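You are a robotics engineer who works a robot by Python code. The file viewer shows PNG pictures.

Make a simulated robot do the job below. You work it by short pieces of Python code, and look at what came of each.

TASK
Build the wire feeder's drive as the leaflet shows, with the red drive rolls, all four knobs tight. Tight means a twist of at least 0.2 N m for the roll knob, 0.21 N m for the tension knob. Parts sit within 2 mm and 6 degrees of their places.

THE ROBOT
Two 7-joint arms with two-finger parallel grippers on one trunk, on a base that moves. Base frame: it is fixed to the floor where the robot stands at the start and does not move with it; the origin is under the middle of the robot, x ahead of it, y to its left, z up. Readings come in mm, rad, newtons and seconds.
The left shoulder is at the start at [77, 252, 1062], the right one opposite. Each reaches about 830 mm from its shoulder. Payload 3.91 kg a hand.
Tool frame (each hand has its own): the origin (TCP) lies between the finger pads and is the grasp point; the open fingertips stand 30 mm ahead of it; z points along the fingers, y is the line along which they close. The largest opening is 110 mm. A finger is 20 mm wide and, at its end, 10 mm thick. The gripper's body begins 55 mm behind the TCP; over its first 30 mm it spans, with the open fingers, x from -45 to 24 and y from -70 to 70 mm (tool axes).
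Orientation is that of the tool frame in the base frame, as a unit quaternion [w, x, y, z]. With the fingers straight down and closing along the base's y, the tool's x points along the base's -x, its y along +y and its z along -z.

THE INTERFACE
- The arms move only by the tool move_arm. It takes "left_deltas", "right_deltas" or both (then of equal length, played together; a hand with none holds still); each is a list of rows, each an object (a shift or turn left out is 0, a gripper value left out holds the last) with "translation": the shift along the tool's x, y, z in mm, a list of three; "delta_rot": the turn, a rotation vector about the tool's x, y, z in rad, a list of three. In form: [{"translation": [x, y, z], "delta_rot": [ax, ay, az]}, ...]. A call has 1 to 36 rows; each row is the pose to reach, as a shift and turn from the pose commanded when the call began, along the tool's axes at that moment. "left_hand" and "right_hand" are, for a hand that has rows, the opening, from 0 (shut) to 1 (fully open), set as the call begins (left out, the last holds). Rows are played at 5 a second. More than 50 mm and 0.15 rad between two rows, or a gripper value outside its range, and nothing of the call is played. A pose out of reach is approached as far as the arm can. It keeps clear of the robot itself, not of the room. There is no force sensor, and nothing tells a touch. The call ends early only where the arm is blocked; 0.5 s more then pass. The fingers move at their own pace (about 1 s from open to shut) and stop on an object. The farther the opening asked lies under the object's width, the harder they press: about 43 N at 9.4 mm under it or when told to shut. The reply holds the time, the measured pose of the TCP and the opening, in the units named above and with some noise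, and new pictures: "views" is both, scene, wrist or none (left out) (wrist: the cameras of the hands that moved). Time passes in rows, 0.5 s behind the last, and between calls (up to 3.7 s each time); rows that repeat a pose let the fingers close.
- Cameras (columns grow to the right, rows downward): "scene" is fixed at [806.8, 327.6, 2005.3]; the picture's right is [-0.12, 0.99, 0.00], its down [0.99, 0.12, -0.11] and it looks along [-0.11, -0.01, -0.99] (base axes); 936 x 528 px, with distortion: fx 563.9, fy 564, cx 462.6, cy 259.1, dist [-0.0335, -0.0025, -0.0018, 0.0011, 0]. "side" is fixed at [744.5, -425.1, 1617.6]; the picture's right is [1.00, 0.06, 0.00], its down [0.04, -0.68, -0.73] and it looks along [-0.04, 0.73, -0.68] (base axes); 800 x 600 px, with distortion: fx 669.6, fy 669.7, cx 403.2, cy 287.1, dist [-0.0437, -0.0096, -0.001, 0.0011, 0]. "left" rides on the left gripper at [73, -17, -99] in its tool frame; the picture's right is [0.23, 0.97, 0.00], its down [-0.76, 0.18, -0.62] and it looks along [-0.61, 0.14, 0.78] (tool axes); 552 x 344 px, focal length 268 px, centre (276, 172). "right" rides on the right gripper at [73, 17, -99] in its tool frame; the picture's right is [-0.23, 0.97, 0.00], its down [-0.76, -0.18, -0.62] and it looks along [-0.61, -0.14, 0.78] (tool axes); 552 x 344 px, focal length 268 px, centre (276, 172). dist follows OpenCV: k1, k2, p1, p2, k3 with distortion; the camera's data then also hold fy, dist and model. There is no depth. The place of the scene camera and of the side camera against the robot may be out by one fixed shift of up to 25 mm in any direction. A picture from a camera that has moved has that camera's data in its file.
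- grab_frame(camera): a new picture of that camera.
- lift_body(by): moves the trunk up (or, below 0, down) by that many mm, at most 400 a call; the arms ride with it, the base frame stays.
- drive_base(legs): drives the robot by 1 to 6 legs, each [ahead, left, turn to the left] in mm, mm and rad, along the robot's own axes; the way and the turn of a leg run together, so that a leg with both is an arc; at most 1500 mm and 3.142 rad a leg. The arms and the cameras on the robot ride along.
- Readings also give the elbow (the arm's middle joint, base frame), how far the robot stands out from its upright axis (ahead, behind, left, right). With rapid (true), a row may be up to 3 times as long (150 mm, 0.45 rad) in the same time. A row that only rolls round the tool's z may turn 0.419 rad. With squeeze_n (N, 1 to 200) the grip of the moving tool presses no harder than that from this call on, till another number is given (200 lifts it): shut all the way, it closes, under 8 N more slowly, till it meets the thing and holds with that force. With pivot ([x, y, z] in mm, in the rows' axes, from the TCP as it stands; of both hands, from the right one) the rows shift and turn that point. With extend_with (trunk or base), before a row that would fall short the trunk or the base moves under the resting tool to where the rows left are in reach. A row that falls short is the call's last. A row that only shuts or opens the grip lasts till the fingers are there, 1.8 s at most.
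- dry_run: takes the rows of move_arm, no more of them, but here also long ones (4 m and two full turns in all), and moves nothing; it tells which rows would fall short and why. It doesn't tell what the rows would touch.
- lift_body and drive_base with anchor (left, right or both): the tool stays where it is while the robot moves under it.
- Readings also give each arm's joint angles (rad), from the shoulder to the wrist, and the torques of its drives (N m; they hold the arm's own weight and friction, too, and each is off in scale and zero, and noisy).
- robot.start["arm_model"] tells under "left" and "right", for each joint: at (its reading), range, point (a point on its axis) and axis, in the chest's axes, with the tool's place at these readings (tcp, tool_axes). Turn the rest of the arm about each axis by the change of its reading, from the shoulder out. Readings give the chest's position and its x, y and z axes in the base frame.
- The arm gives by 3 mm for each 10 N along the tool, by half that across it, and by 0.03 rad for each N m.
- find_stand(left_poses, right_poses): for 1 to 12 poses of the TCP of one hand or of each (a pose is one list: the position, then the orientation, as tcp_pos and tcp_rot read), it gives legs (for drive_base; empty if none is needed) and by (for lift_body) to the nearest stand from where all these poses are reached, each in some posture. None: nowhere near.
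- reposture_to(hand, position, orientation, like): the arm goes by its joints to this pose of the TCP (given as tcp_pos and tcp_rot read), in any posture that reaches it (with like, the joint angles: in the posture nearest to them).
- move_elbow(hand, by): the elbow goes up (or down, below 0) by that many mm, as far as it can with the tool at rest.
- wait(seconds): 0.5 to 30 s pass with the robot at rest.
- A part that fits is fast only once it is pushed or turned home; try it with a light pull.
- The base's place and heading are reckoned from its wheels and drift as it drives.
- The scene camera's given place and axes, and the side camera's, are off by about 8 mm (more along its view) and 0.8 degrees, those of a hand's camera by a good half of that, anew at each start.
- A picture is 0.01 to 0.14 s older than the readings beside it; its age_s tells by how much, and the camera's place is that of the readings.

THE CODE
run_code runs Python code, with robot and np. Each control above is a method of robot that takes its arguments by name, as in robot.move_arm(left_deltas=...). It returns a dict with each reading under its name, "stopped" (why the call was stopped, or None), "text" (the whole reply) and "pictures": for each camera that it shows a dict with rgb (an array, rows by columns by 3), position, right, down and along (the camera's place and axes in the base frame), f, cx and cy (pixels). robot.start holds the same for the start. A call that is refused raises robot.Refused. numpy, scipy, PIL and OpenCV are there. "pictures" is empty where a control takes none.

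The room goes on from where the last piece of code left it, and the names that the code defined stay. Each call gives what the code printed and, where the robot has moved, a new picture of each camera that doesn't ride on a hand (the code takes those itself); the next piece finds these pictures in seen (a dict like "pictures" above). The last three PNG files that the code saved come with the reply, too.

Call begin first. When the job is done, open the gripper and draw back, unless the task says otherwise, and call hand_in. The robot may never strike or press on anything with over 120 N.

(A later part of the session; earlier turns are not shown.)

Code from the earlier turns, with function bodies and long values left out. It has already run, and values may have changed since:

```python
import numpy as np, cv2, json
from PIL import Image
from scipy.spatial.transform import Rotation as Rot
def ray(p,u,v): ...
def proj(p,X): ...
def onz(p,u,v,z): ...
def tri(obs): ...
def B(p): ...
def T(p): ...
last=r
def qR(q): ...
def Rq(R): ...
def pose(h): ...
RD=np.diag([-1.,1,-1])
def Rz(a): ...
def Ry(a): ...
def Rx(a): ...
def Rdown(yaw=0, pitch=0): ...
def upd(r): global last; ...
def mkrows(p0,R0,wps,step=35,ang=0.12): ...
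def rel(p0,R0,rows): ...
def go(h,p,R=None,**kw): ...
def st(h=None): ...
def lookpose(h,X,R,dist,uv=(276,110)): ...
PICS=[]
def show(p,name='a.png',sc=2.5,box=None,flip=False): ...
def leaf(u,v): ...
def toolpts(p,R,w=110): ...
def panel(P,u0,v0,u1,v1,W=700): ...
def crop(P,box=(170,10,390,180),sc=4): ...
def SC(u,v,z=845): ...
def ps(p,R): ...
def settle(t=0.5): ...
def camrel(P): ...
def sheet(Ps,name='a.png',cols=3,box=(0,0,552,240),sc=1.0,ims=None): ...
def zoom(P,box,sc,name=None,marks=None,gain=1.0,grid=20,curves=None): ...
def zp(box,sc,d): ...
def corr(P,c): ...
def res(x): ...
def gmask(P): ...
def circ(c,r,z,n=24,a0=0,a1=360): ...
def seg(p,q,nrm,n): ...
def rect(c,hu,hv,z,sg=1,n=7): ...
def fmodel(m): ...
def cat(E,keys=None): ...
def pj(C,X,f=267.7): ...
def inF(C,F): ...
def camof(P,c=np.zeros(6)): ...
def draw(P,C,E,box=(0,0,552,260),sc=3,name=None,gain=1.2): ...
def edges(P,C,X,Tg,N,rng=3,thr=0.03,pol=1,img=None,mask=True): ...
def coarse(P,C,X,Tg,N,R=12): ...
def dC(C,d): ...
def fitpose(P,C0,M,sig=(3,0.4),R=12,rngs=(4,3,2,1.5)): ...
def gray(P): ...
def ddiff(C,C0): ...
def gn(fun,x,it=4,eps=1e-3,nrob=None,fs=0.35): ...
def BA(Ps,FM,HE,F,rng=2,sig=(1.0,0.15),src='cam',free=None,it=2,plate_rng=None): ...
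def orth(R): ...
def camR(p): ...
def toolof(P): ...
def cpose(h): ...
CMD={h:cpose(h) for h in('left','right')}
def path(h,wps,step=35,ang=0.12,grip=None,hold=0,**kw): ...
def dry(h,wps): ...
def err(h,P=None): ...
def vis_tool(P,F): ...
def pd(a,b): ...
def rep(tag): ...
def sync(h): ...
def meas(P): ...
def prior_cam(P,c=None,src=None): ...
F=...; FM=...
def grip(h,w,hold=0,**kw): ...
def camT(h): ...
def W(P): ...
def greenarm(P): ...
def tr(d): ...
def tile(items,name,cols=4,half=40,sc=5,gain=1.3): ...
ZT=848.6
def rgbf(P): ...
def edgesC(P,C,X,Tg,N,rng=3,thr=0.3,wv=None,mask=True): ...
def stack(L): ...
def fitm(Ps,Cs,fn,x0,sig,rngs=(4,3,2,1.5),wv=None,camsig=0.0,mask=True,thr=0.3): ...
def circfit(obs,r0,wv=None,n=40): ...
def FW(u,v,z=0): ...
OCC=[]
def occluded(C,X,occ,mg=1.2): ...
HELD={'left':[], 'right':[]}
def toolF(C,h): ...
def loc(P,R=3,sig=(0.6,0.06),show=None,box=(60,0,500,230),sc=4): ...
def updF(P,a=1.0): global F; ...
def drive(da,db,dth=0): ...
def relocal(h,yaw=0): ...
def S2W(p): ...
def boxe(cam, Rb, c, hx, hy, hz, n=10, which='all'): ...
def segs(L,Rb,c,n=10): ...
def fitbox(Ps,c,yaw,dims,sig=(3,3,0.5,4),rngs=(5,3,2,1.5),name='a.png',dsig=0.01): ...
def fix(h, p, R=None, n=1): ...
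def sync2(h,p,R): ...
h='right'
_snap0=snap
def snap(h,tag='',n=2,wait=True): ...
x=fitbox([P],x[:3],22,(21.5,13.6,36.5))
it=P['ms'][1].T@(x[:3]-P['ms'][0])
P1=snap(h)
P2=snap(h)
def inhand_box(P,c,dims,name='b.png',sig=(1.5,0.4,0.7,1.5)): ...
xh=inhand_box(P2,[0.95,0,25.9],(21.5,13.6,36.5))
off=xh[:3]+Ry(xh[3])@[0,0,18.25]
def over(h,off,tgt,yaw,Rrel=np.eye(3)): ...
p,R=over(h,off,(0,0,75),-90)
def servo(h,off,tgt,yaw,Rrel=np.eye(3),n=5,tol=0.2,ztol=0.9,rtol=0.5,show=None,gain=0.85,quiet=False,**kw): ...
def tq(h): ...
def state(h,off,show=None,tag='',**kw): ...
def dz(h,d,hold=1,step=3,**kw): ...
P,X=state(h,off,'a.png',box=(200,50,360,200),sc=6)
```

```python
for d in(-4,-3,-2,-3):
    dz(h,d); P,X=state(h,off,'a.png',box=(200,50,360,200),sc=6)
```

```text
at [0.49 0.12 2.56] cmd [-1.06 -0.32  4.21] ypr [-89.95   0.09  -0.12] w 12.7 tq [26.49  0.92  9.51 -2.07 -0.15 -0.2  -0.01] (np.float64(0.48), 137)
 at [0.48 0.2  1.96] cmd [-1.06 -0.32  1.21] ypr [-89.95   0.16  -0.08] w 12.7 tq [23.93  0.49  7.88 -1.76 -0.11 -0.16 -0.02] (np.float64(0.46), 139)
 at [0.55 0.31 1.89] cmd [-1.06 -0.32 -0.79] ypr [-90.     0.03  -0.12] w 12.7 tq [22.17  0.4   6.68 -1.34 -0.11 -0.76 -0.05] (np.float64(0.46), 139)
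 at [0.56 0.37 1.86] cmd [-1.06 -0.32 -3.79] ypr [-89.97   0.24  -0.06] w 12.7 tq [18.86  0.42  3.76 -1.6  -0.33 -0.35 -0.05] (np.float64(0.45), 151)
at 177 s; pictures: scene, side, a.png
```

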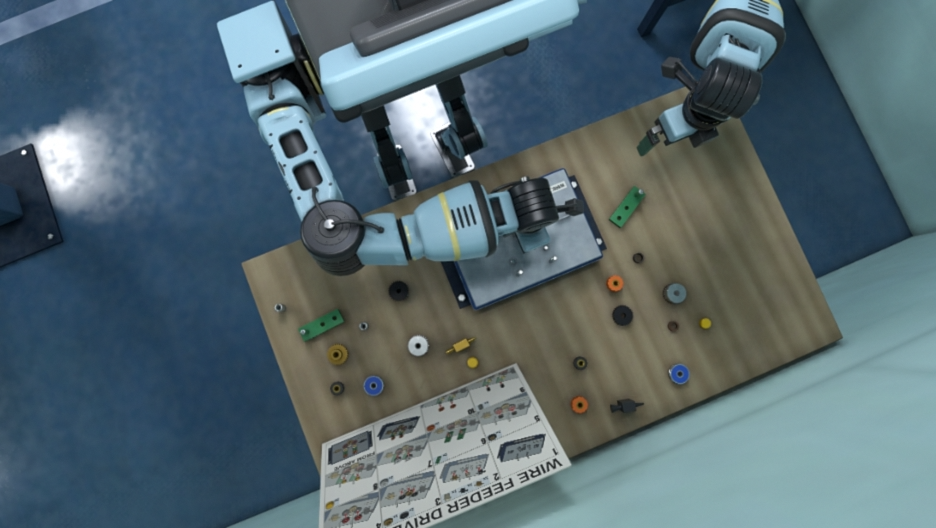

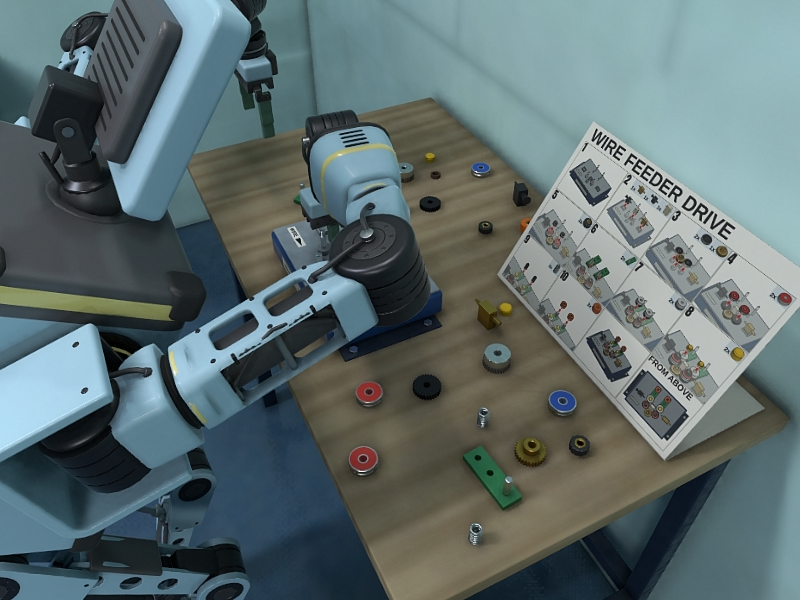

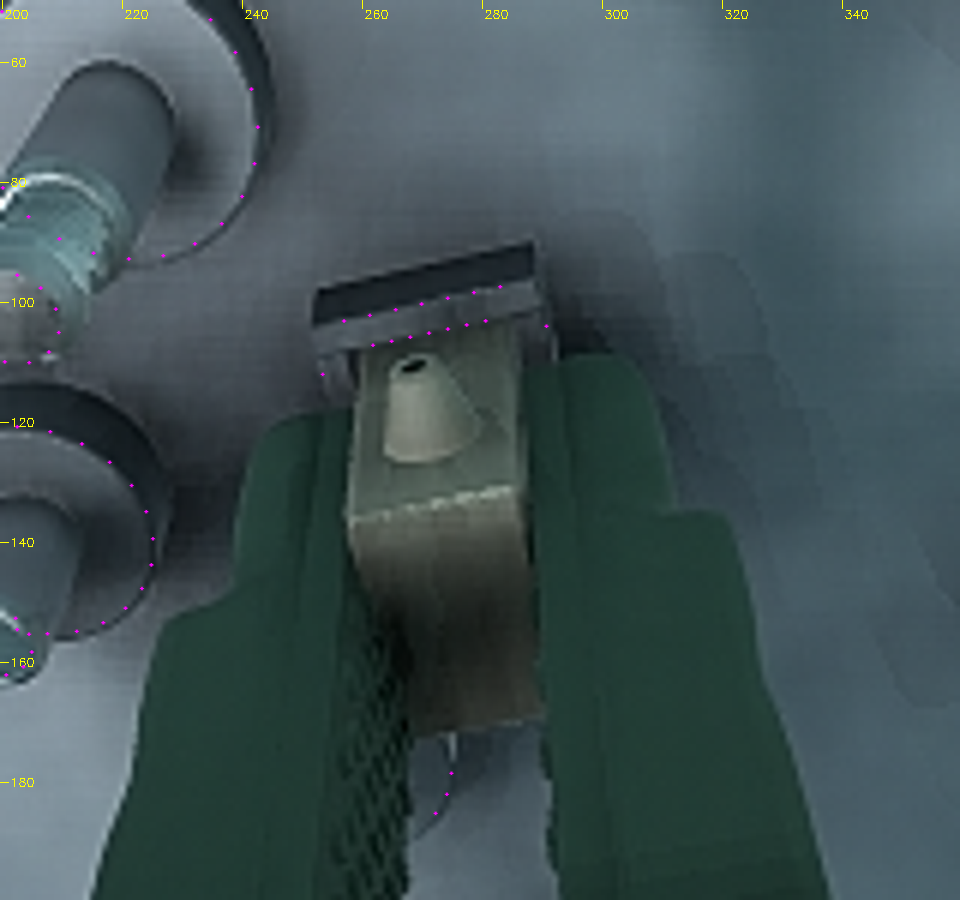

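```python
for d in(-2,-2.5):
    dz(h,d); P,X=state(h,off)
xh2=inhand_box(P,xh[:3],(21.5,13.6,36.5))
for d in(7,4.5,2,2):
    dz(h,d); P,X=state(h,off)
```

```text
at [0.56 0.39 1.89] cmd [-1.06 -0.32 -5.79] ypr [-89.97   0.26   0.01] w 12.7 tq [17.16  1.08  3.14 -0.99 -0.41 -0.5  -0.04] (np.float64(0.45), 149)
 at [0.57 0.4  1.84] cmd [-1.06 -0.32 -8.29] ypr [-89.98   0.35   0.07] w 12.7 tq [13.72 -0.24  0.49 -0.75 -0.36 -0.51 -0.07] (np.float64(0.44), 144)
inhand [ 1.46  0.13 24.53  0.25] 0.21 57
 at [0.49 0.31 1.95] cmd [-1.06 -0.32 -1.29] ypr [-89.96   0.25   0.05] w 12.7 tq [22.03  0.46  6.79 -1.93 -0.03 -0.25 -0.09] (np.float64(0.44), 140)
 at [0.53 0.3  1.97] cmd [-1.06 -0.32  3.21] ypr [-89.98   0.12  -0.12] w 12.7 tq [26.03  0.73  8.49 -1.79 -0.12 -0.14  0.02] (np.float64(0.42), 137)
 at [0.4  0.39 2.78] cmd [-1.06 -0.32  5.21] ypr [-89.93   0.13  -0.13] w 12.7 tq [27.51  1.63  9.81 -2.16 -0.02 -0.06 -0.09] (np.float64(0.45), 137)
 at [0.53 0.12 4.98] cmd [-1.06 -0.32  7.21] ypr [-89.92   0.15  -0.19] w 12.7 tq [27.8   2.16  9.77 -2.72 -0.45 -0.11 -0.1 ] (np.float64(0.47), 147)
at 181 s; pictures: scene, side, b.png
```

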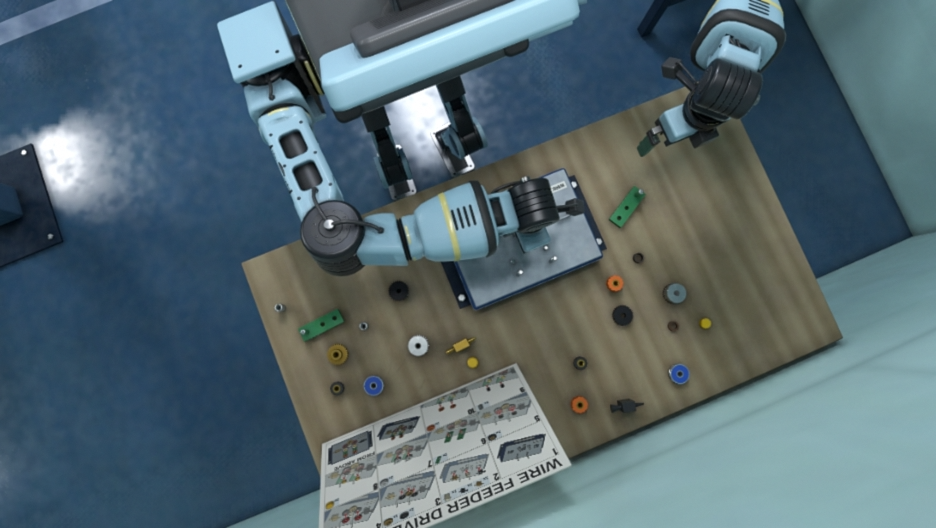

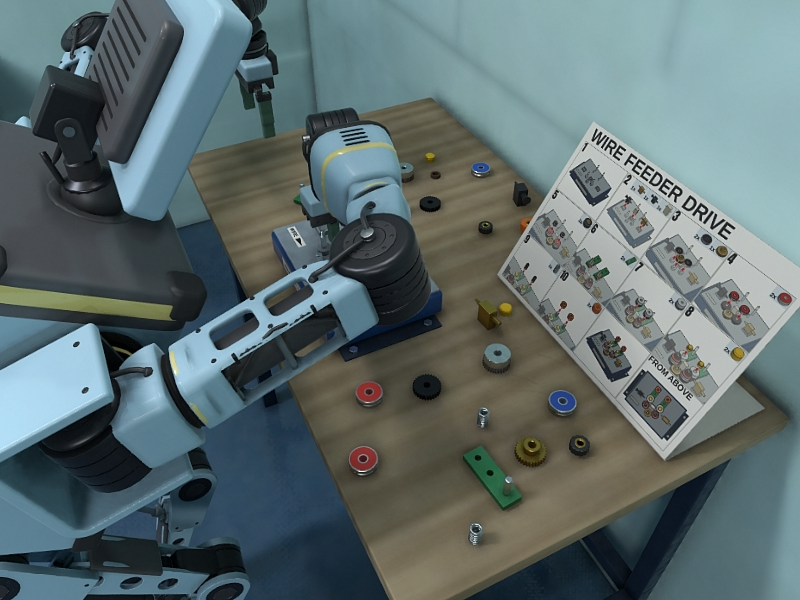

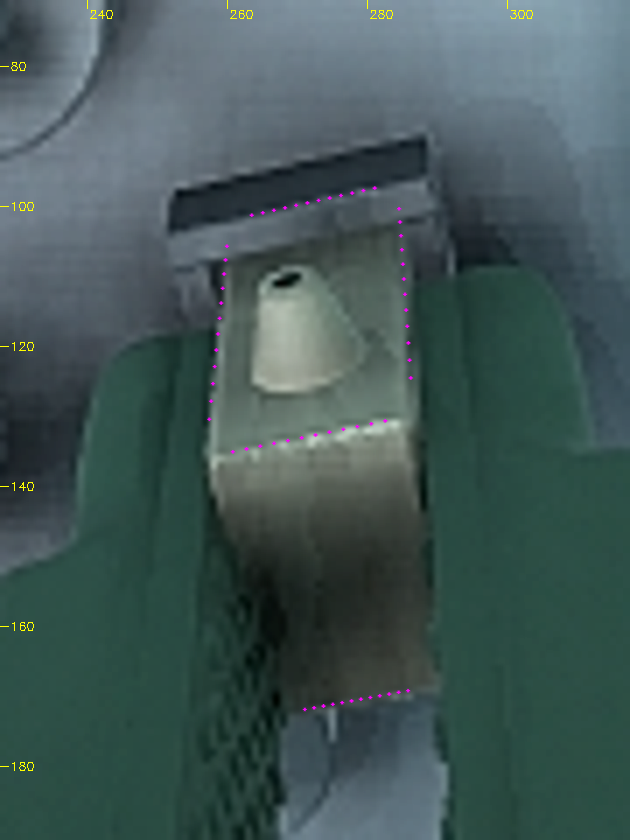

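```python
dz(h,-5); P,X=state(h,off)
grip(h,24); HELD[h]=[]; OCC.append(('box',-6.8,6.8,-10.8,10.8,0,37)); OCC.append(('box',-4,4,-17,17,22,31))
dz(h,45,step=15,hold=0); P,X=state(h,off,'a.png',box=(160,20,400,200),sc=5)
dz(h,50,step=30,hold=0)
# outlet guide from the survey
oc=[onz(W(PICS[72]),u,v,ZT+37) for u,v in((324.5,82.5),(367.5,68),(370,88.5),(329,102))]; print(np.array(oc), onz(W(PICS[72]),318.5,69.5,ZT), onz(W(PICS[72]),354,56.5,ZT))
c=S2W(np.mean(oc,0)); d=oc[1]-oc[0]+oc[2]-oc[3]; yw=np.degrees(np.arctan2(d[1],d[0])); print(c,yw)
for y in(yw,yw-180): print(y,dry(h,[([c[0],c[1],1000],Rdown(y)),([c[0],c[1],894],Rdown(y))]))
print(dry(h,[(FW(0,-92,110),Rdown(-90)),(FW(0,-92,45),Rdown(-90))]))
```

```text
at [0.58 0.8  1.99] cmd [-1.06 -0.32  2.21] ypr [-89.98   0.19  -0.31] w 12.7 tq [26.08  2.34  8.55 -2.23 -0.8  -0.12 -0.06] (np.float64(0.44), 138)
 at [ 0.43 -1.1  47.65] cmd [-1.06 -0.32 47.21] ypr [-89.84   0.21  -0.22] w 23.8 tq [26.    1.28  9.2  -2.48 -0.14 -0.13  0.  ] (np.float64(0.4), 197)
[[ 896.42 -128.68  885.6 ]
 [ 894.21  -99.29  885.6 ]
 [ 908.53  -98.63  885.6 ]
 [ 910.94 -127.76  885.6 ]] [ 896.18 -128.5   848.6 ] [893.57 -99.91 848.6 ]
[ 902.47 -113.53  885.6 ] 94.51190178006647
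94.51190178006647 every row is in reach
-85.48809821993353 every row is in reach
every row is in reach
at 184 s; pictures: scene, side, a.png
```

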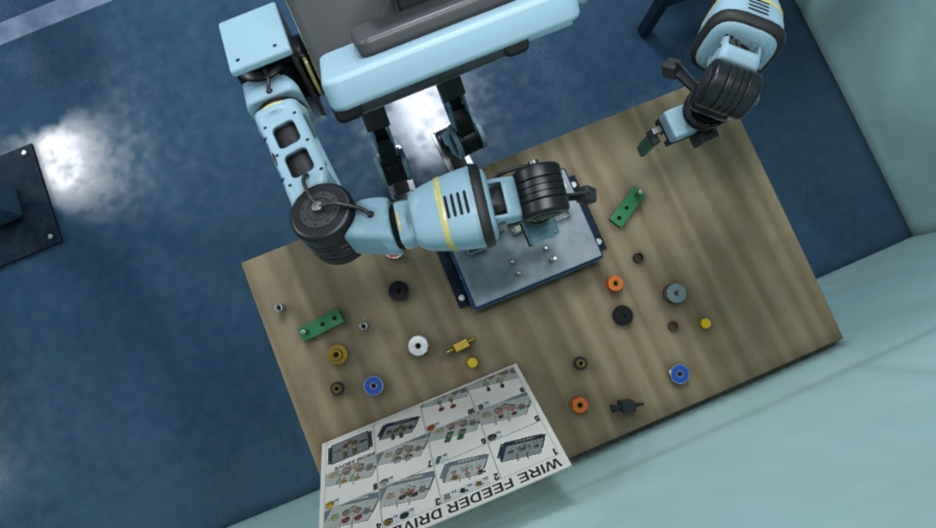

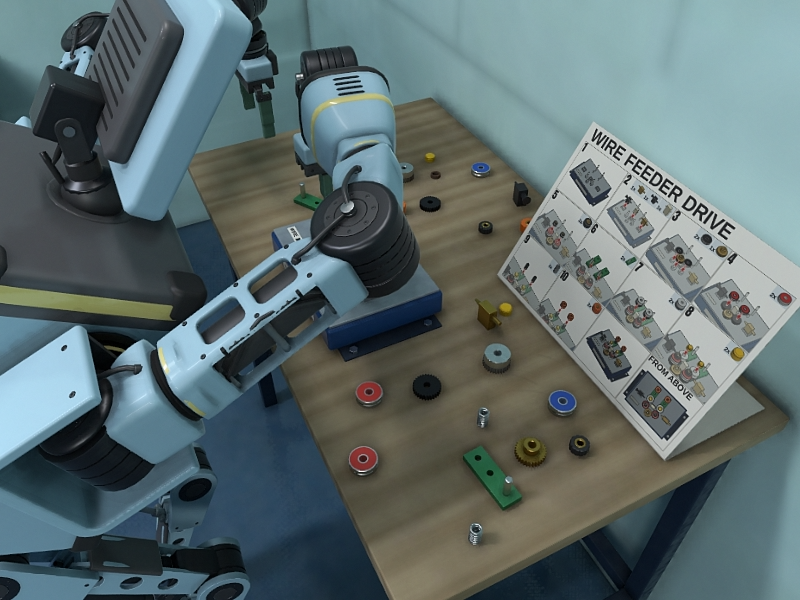

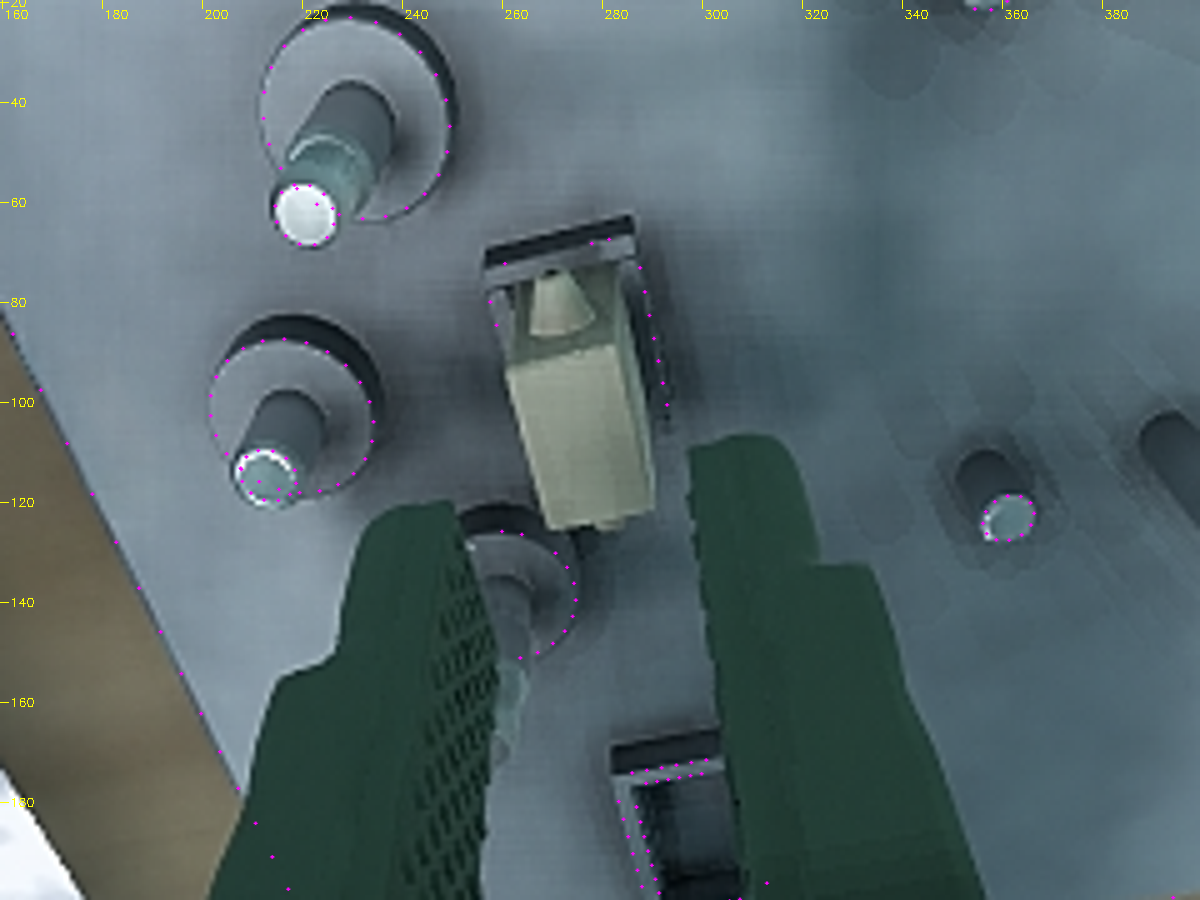

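```python
R=Rdown(yw-180)
path(h,[([c[0],c[1],1020],R),([c[0],c[1],960],R)],grip=32/110); fix(h,[c[0],c[1],930],R)
P=snap(h); x=fitbox([P],[c[0],c[1],ZT+18.5],yw-180,(29.4,14.6,37),dsig=0.5)
```

```text
box [ 902.23 -114.56  867.22  -85.56   29.52   15.32   37.07] 0.22 86
at 188 s; pictures: scene, side, a.png
```

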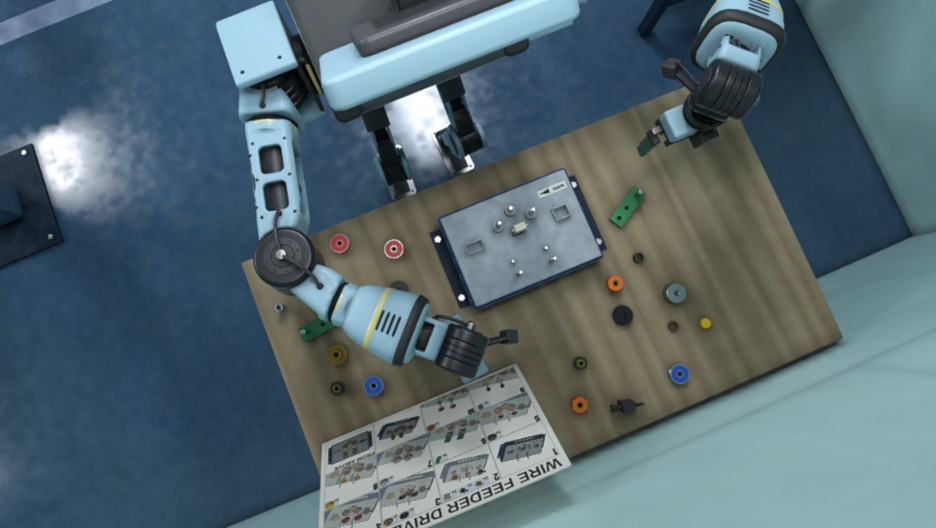

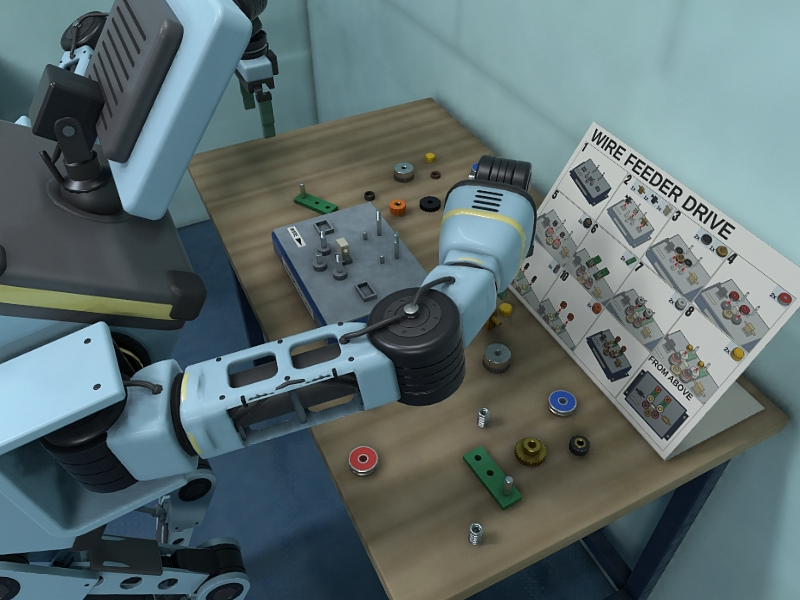

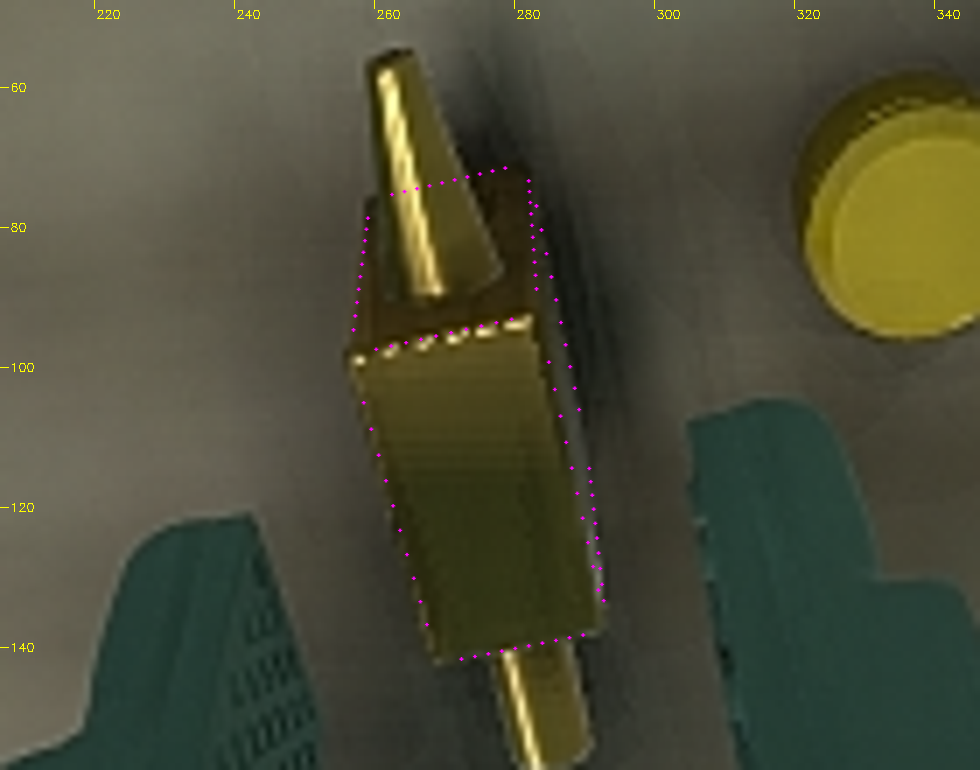

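```python
dims=(29.5,15.5,37)
R=Rdown(x[3]); go(h,[x[0],x[1]+0.4,894.6],R,step=15); P=snap(h); print(P['ms'][0]); x=fitbox([P],x[:3],x[3],dims)
it=P['ms'][1].T@(x[:3]-P['ms'][0]); print('in tool',it)
assert abs(it[1])<1.5
grip(h,0,hold=1); P1=snap(h); print(P1['w'],P1['ms'][0])
dz(h,70,step=20,hold=0); P2=snap(h); print(P2['w'])
xh=inhand_box(P2,[it[0],0,P1['ms'][0][2]-ZT-18.5],dims,sig=(1.5,0.4,0.5,0.7))
```

```text
[ 903.1  -114.22  893.77]
box [ 901.75 -114.28  867.32  -85.96   29.5    15.5    37.  ] 0.23 83
in tool [ 0.   -1.45 26.44]
15.4 [ 903.11 -114.62  893.61]
15.4
inhand [ 0.39 -0.01 26.45  0.68] 0.18 56
at 192 s; pictures: scene, side, a.png, b.png
```

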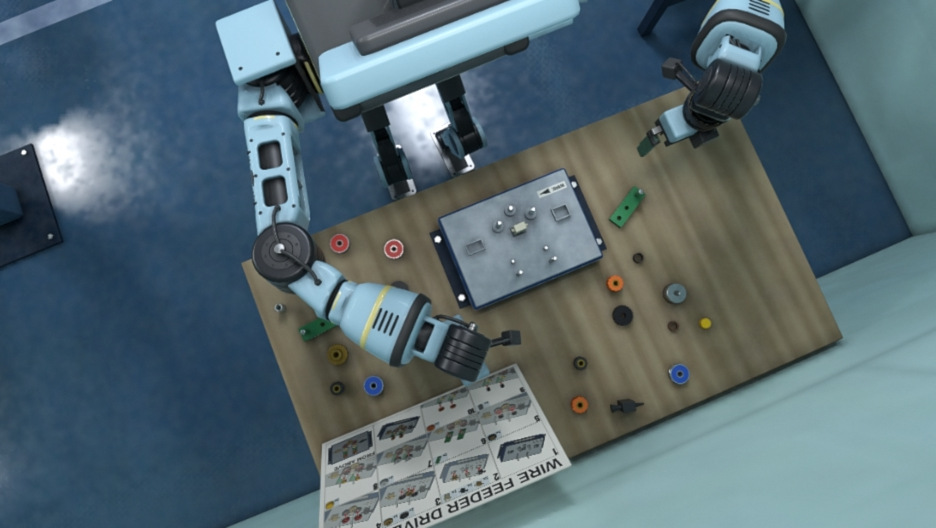

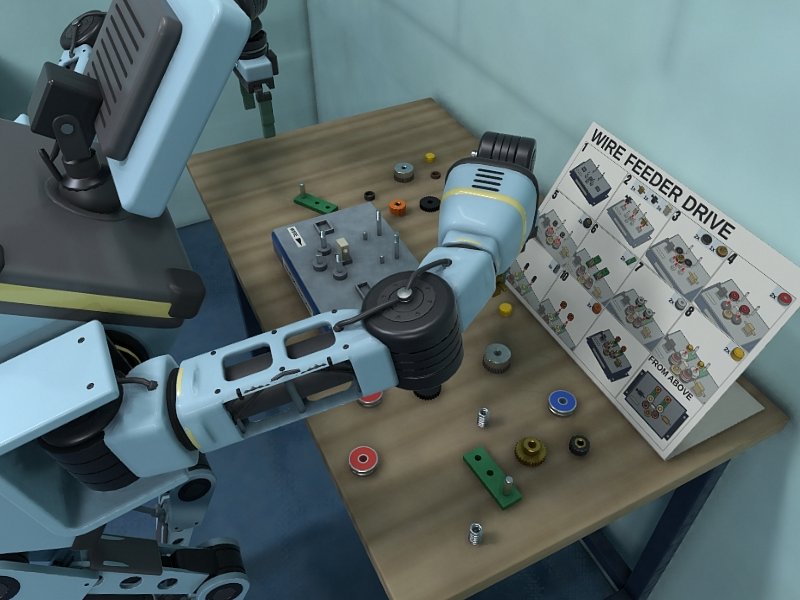

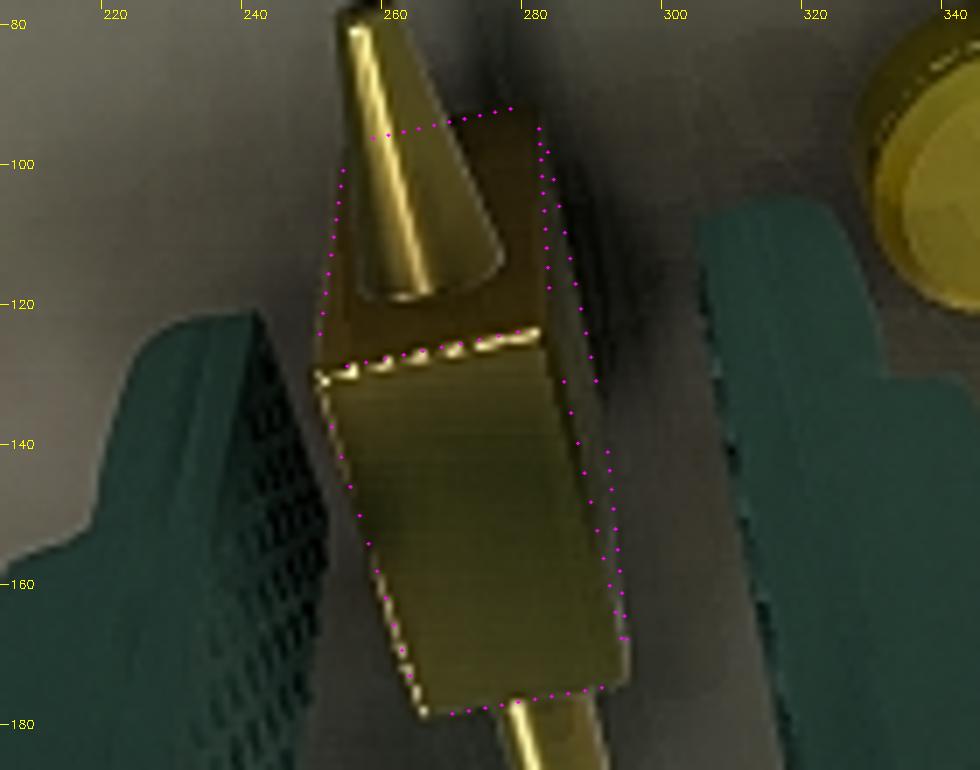

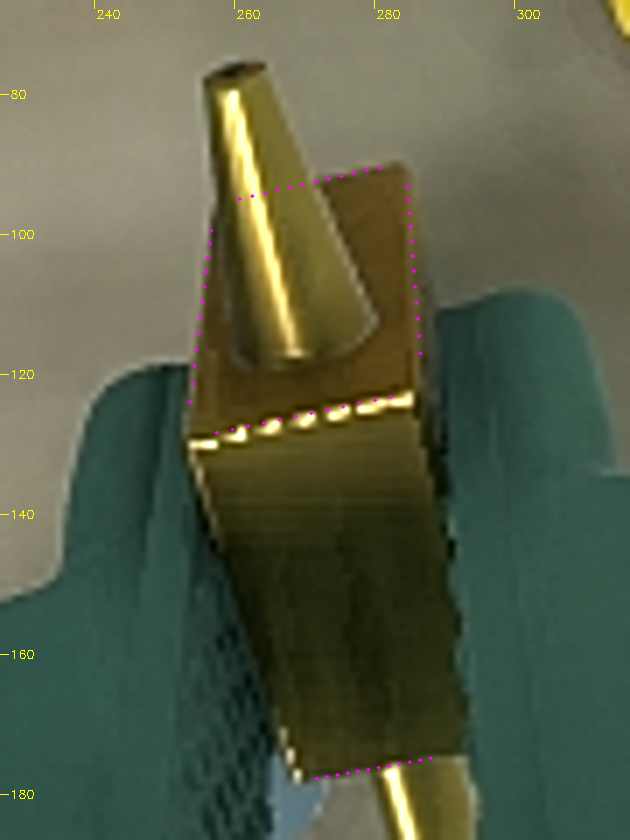

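```python
off=xh[:3]+Ry(xh[3])@[0,0,18.5]; print(off)
HELD[h]=[('tool',(-14.4,-7.8,8),(15.2,7.8,45)),('tool',(-32,-4.5,14),(36,4.5,23))]
def descend(h,off,uv,zs,gain=0.8,show=None,**kw):
    for z in zs:
        P=snap(h,wait=False); p,R=loc(P,show=show,**kw); X=p+R@off; e=np.r_[np.array(uv)-X[:2],0]
        print('  at',X,'err',e[:2],P['fit'][1:]); assert np.linalg.norm(e)<4
        go(h,CMD[h][0]+Rz(F[3])@e*gain+[0,0,z-X[2]],step=6,hold=1)
    return state(h,off,show,**kw)
tg=(0,FM['oc'])
p,R=over(h,off,(*tg,75),-90)
path(h,[(CMD[h][0]*[1,1,0]+[-20,0,1025],None),(p+[0,0,5],R)]); fix(h,p,R)
P,X=servo(h,off,(*tg,75),-90,n=1,rtol=0.3)
dz(h,-45,step=20,hold=0)
P,X=descend(h,off,tg,(22,17,14,11.5),show='a.png')
```

```text
[ 0.61 -0.01 44.95]
  servo 0 err [-0.96 -0.29  0.44] rot [0.04 0.12 0.09] (np.float64(0.3), 77)
  servo 1 err [-0.53 -0.79  1.06] rot [-0.07 -0.04  0.04] (np.float64(0.29), 78)
  at [  0.56 -91.95  27.06] err [-0.56  0.03] (np.float64(0.36), 64)
  at [ -0.57 -91.58  22.61] err [ 0.57 -0.35] (np.float64(0.41), 63)
  at [  0.22 -92.05  16.87] err [-0.22  0.13] (np.float64(0.4), 56)
  at [  0.18 -93.22  13.71] err [-0.18  1.29] (np.float64(0.38), 57)
 at [ -0.88 -91.94  11.44] cmd [ -1.13 -91.29  14.25] ypr [-90.15   0.02  -0.02] w 15.4 tq [26.56  1.09 10.76 -1.48 -0.11 -0.23 -0.03] (np.float64(0.38), 61)
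at 200 s; pictures: scene, side, a.png
```

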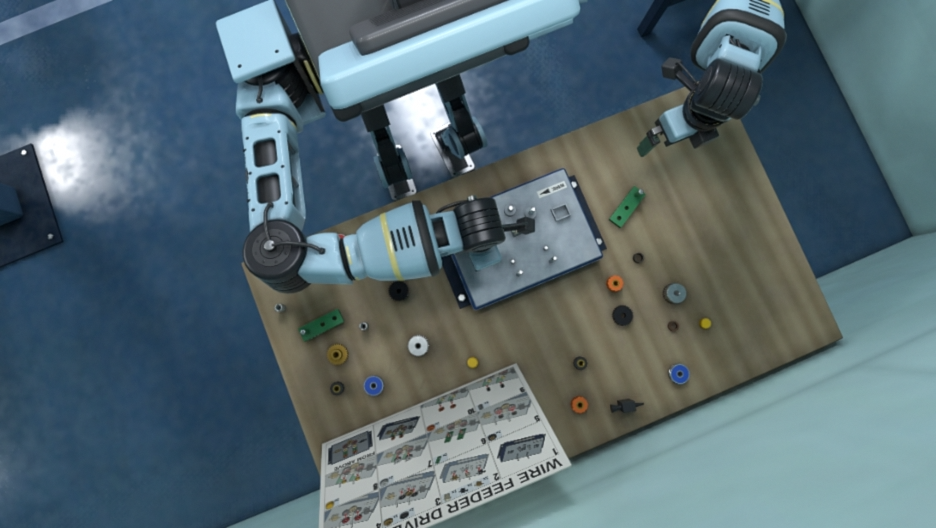

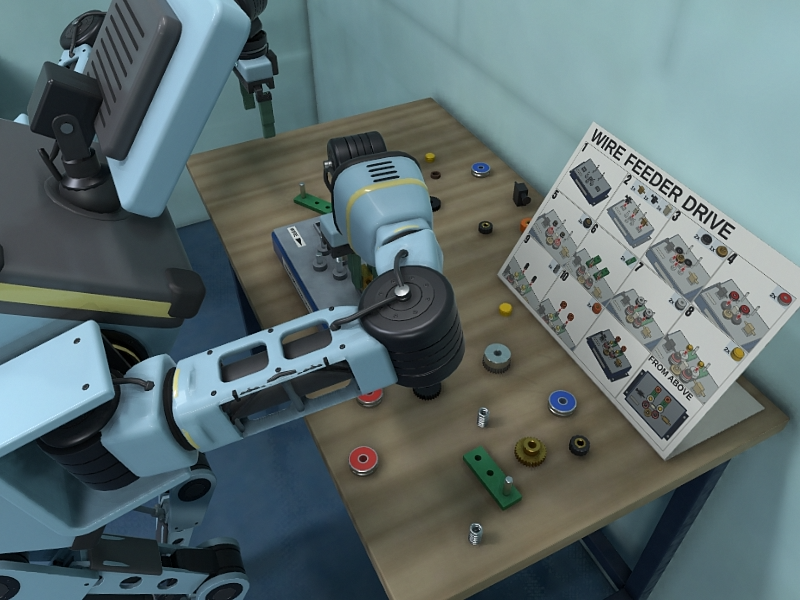

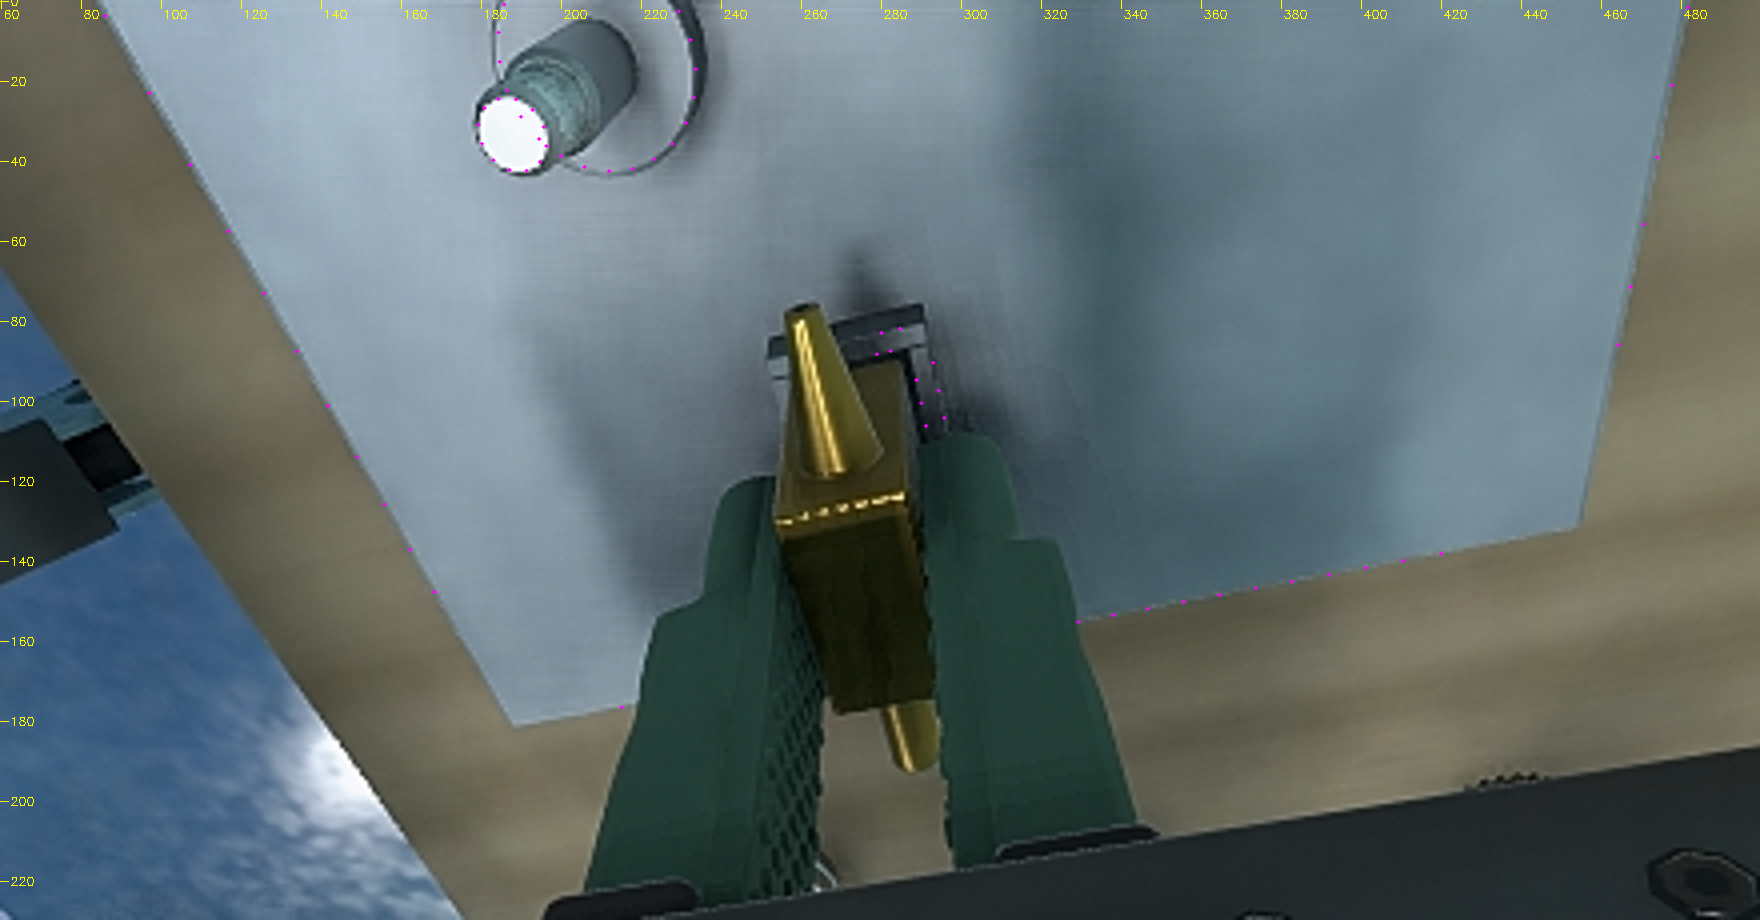

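```python
def getX(h,off,**kw):
    P=snap(h,wait=False,n=2); p,R=loc(P,**kw); return P,p+R@off
def align(h,off,uv,z,tol=0.3,n=8,gain=0.6,**kw):
    for i in range(n+1):
        P,X=getX(h,off,**kw); e=np.r_[np.array(uv)-X[:2],z-X[2]]
        if (np.hypot(*e[:2])<tol and abs(e[2])<1.0) or i==n: break
        assert np.hypot(*e[:2])<5
        g=1 if np.hypot(*e[:2])>1.5 else gain
        go(h,CMD[h][0]+Rz(F[3])@(e*[g,g,1 if abs(e[2])>0.7 else 0]),step=6,hold=1)
    print('  aligned',i,X,'err',e,P['fit'][1:]); return P,X
def insert(h,off,uv,ztop,depth=3,hover=2.0,tries=4,tol=0.3,**kw):
    for k in range(tries):
        P,X=align(h,off,uv,ztop+hover,tol,**kw); z0=X[2]; c0=CMD[h][0].copy()
        dz(h,-(z0-ztop+depth),step=2.5); P,X=getX(h,off,**kw); lag=X[2]-(ztop-depth)
        print('  try',k,X,'lag %.2f'%lag,'tq',tq(h))
        if lag<1.3: return True,P,X
        go(h,c0,hold=1)
    return False,P,X
ok,P,X=insert(h,off,tg,FM['zr']+0.5,depth=3.5,show='a.png'); print(ok)
```

```text
aligned 8 [ -0.02 -92.33  12.1 ] err [ 0.02  0.4  -0.15] (np.float64(0.38), 57)
  try 0 [ -0.3  -92.52   6.42] lag -0.03 tq [26.71  0.43 10.53 -1.66 -0.03  0.04 -0.03]
True
at 205 s; pictures: scene, side, a.png
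```

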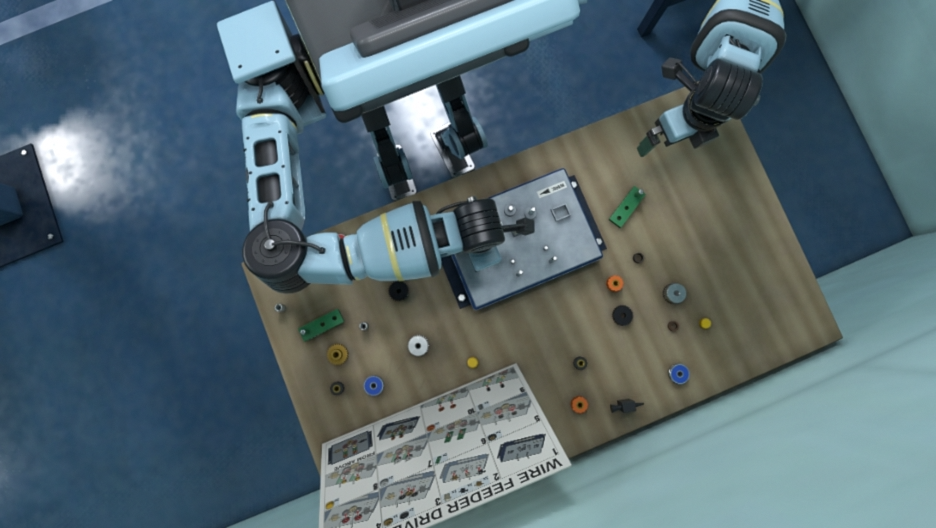

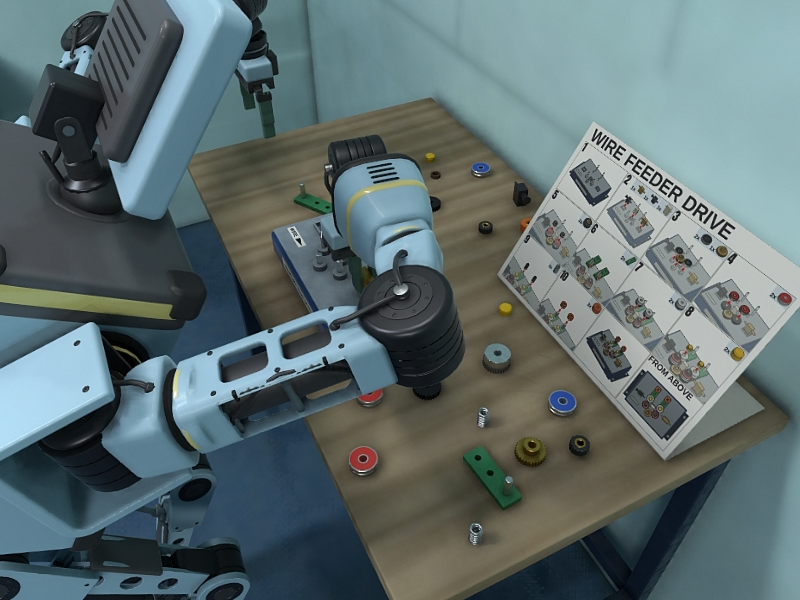

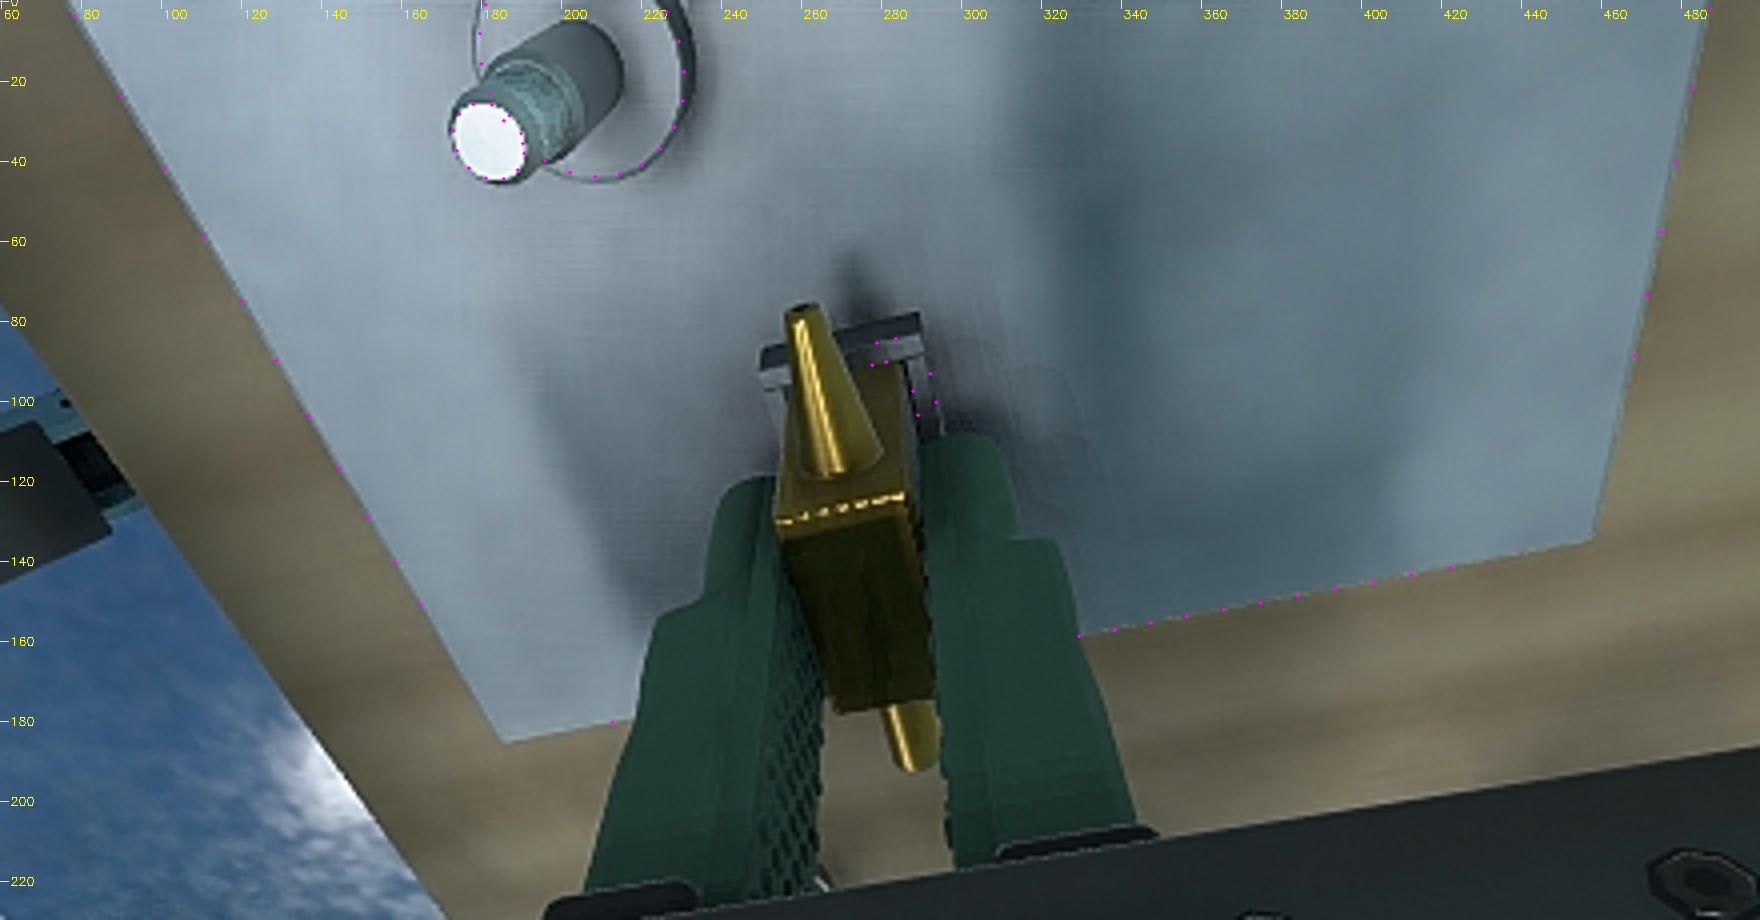

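```python
for d in(-6,-6,5): dz(h,d); P,X=state(h,off)
grip(h,27); HELD[h]=[]; OCC.append(('box',-7.8,7.8,-106.8,-77,0,37)); OCC.append(('box',-4.5,4.5,-124,-55,22,31))
dz(h,45,step=15,hold=0); P,X=state(h,off,'c.png',box=(160,20,400,200),sc=4)
dz(h,50,step=30,hold=0); grip(h,110)
BK=[]
for p,R in(([720,-200,1000],Rdown(-150)@Rot.from_rotvec([0,-0.2,0]).as_matrix()),([720,-60,1030],Rdown(-180,5))):
    t=dry(h,[([720,-150,1030],Rdown(-120)),(p,R)]); print(t)
    if 'every' in t: path(h,[([720,-150,1030],Rdown(-120)),(p,R)]); BK.append(snap(h))
Image.fromarray(np.vstack([zoom(P,(0,0,552,250),3) for P in BK])).save('a.png'); st()
```

```text
at [  0.34 -92.48   1.44] cmd [ -0.66 -92.27   2.85] ypr [-90.1    0.    -0.09] w 15.4 tq [27.15  0.36  9.95 -2.19 -0.23  0.14  0.01] (np.float64(0.42), 59)
 at [  0.37 -92.43   1.  ] cmd [ -0.66 -92.27  -3.15] ypr [-90.08  -0.09   0.09] w 15.4 tq [20.   -0.53  4.86 -1.23 -0.14 -0.33  0.01] (np.float64(0.43), 57)
 at [  0.66 -92.32   1.37] cmd [ -0.66 -92.27   1.85] ypr [-90.    -0.    -0.09] w 15.4 tq [25.42  1.1   9.11 -2.02 -0.57 -0.18 -0.12] (np.float64(0.38), 57)
 at [  2.43 -91.46  46.35] cmd [ -0.66 -92.27  46.85] ypr [-89.95  -0.05  -0.15] w 27.3 tq [26.82  0.21 10.09 -2.08  0.01  0.   -0.03] (np.float64(0.33), 55)
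every row is in reach
every row is in reach
left [ 702.9   380.65 1052.5 ] ypr [-0.11 -0.11 -0.03] w 110.2 q [ 2.7   1.19 -1.72  1.92  1.91 -1.85  0.76] elb [ 472.53  560.44 1148.7 ]
right [ 721.28  -61.09 1028.1 ] ypr [179.8   -5.11   0.11] w 110.1 q [ 2.58  0.43 -1.69  1.75 -1.07  1.59  1.31] elb [ 630.28 -349.91 1204.4 ]
base [264.87  15.72] 0.503 chest [ 326.57   10.97 1078.6 ]
at 218 s; pictures: scene, side, c.png, a.png
```

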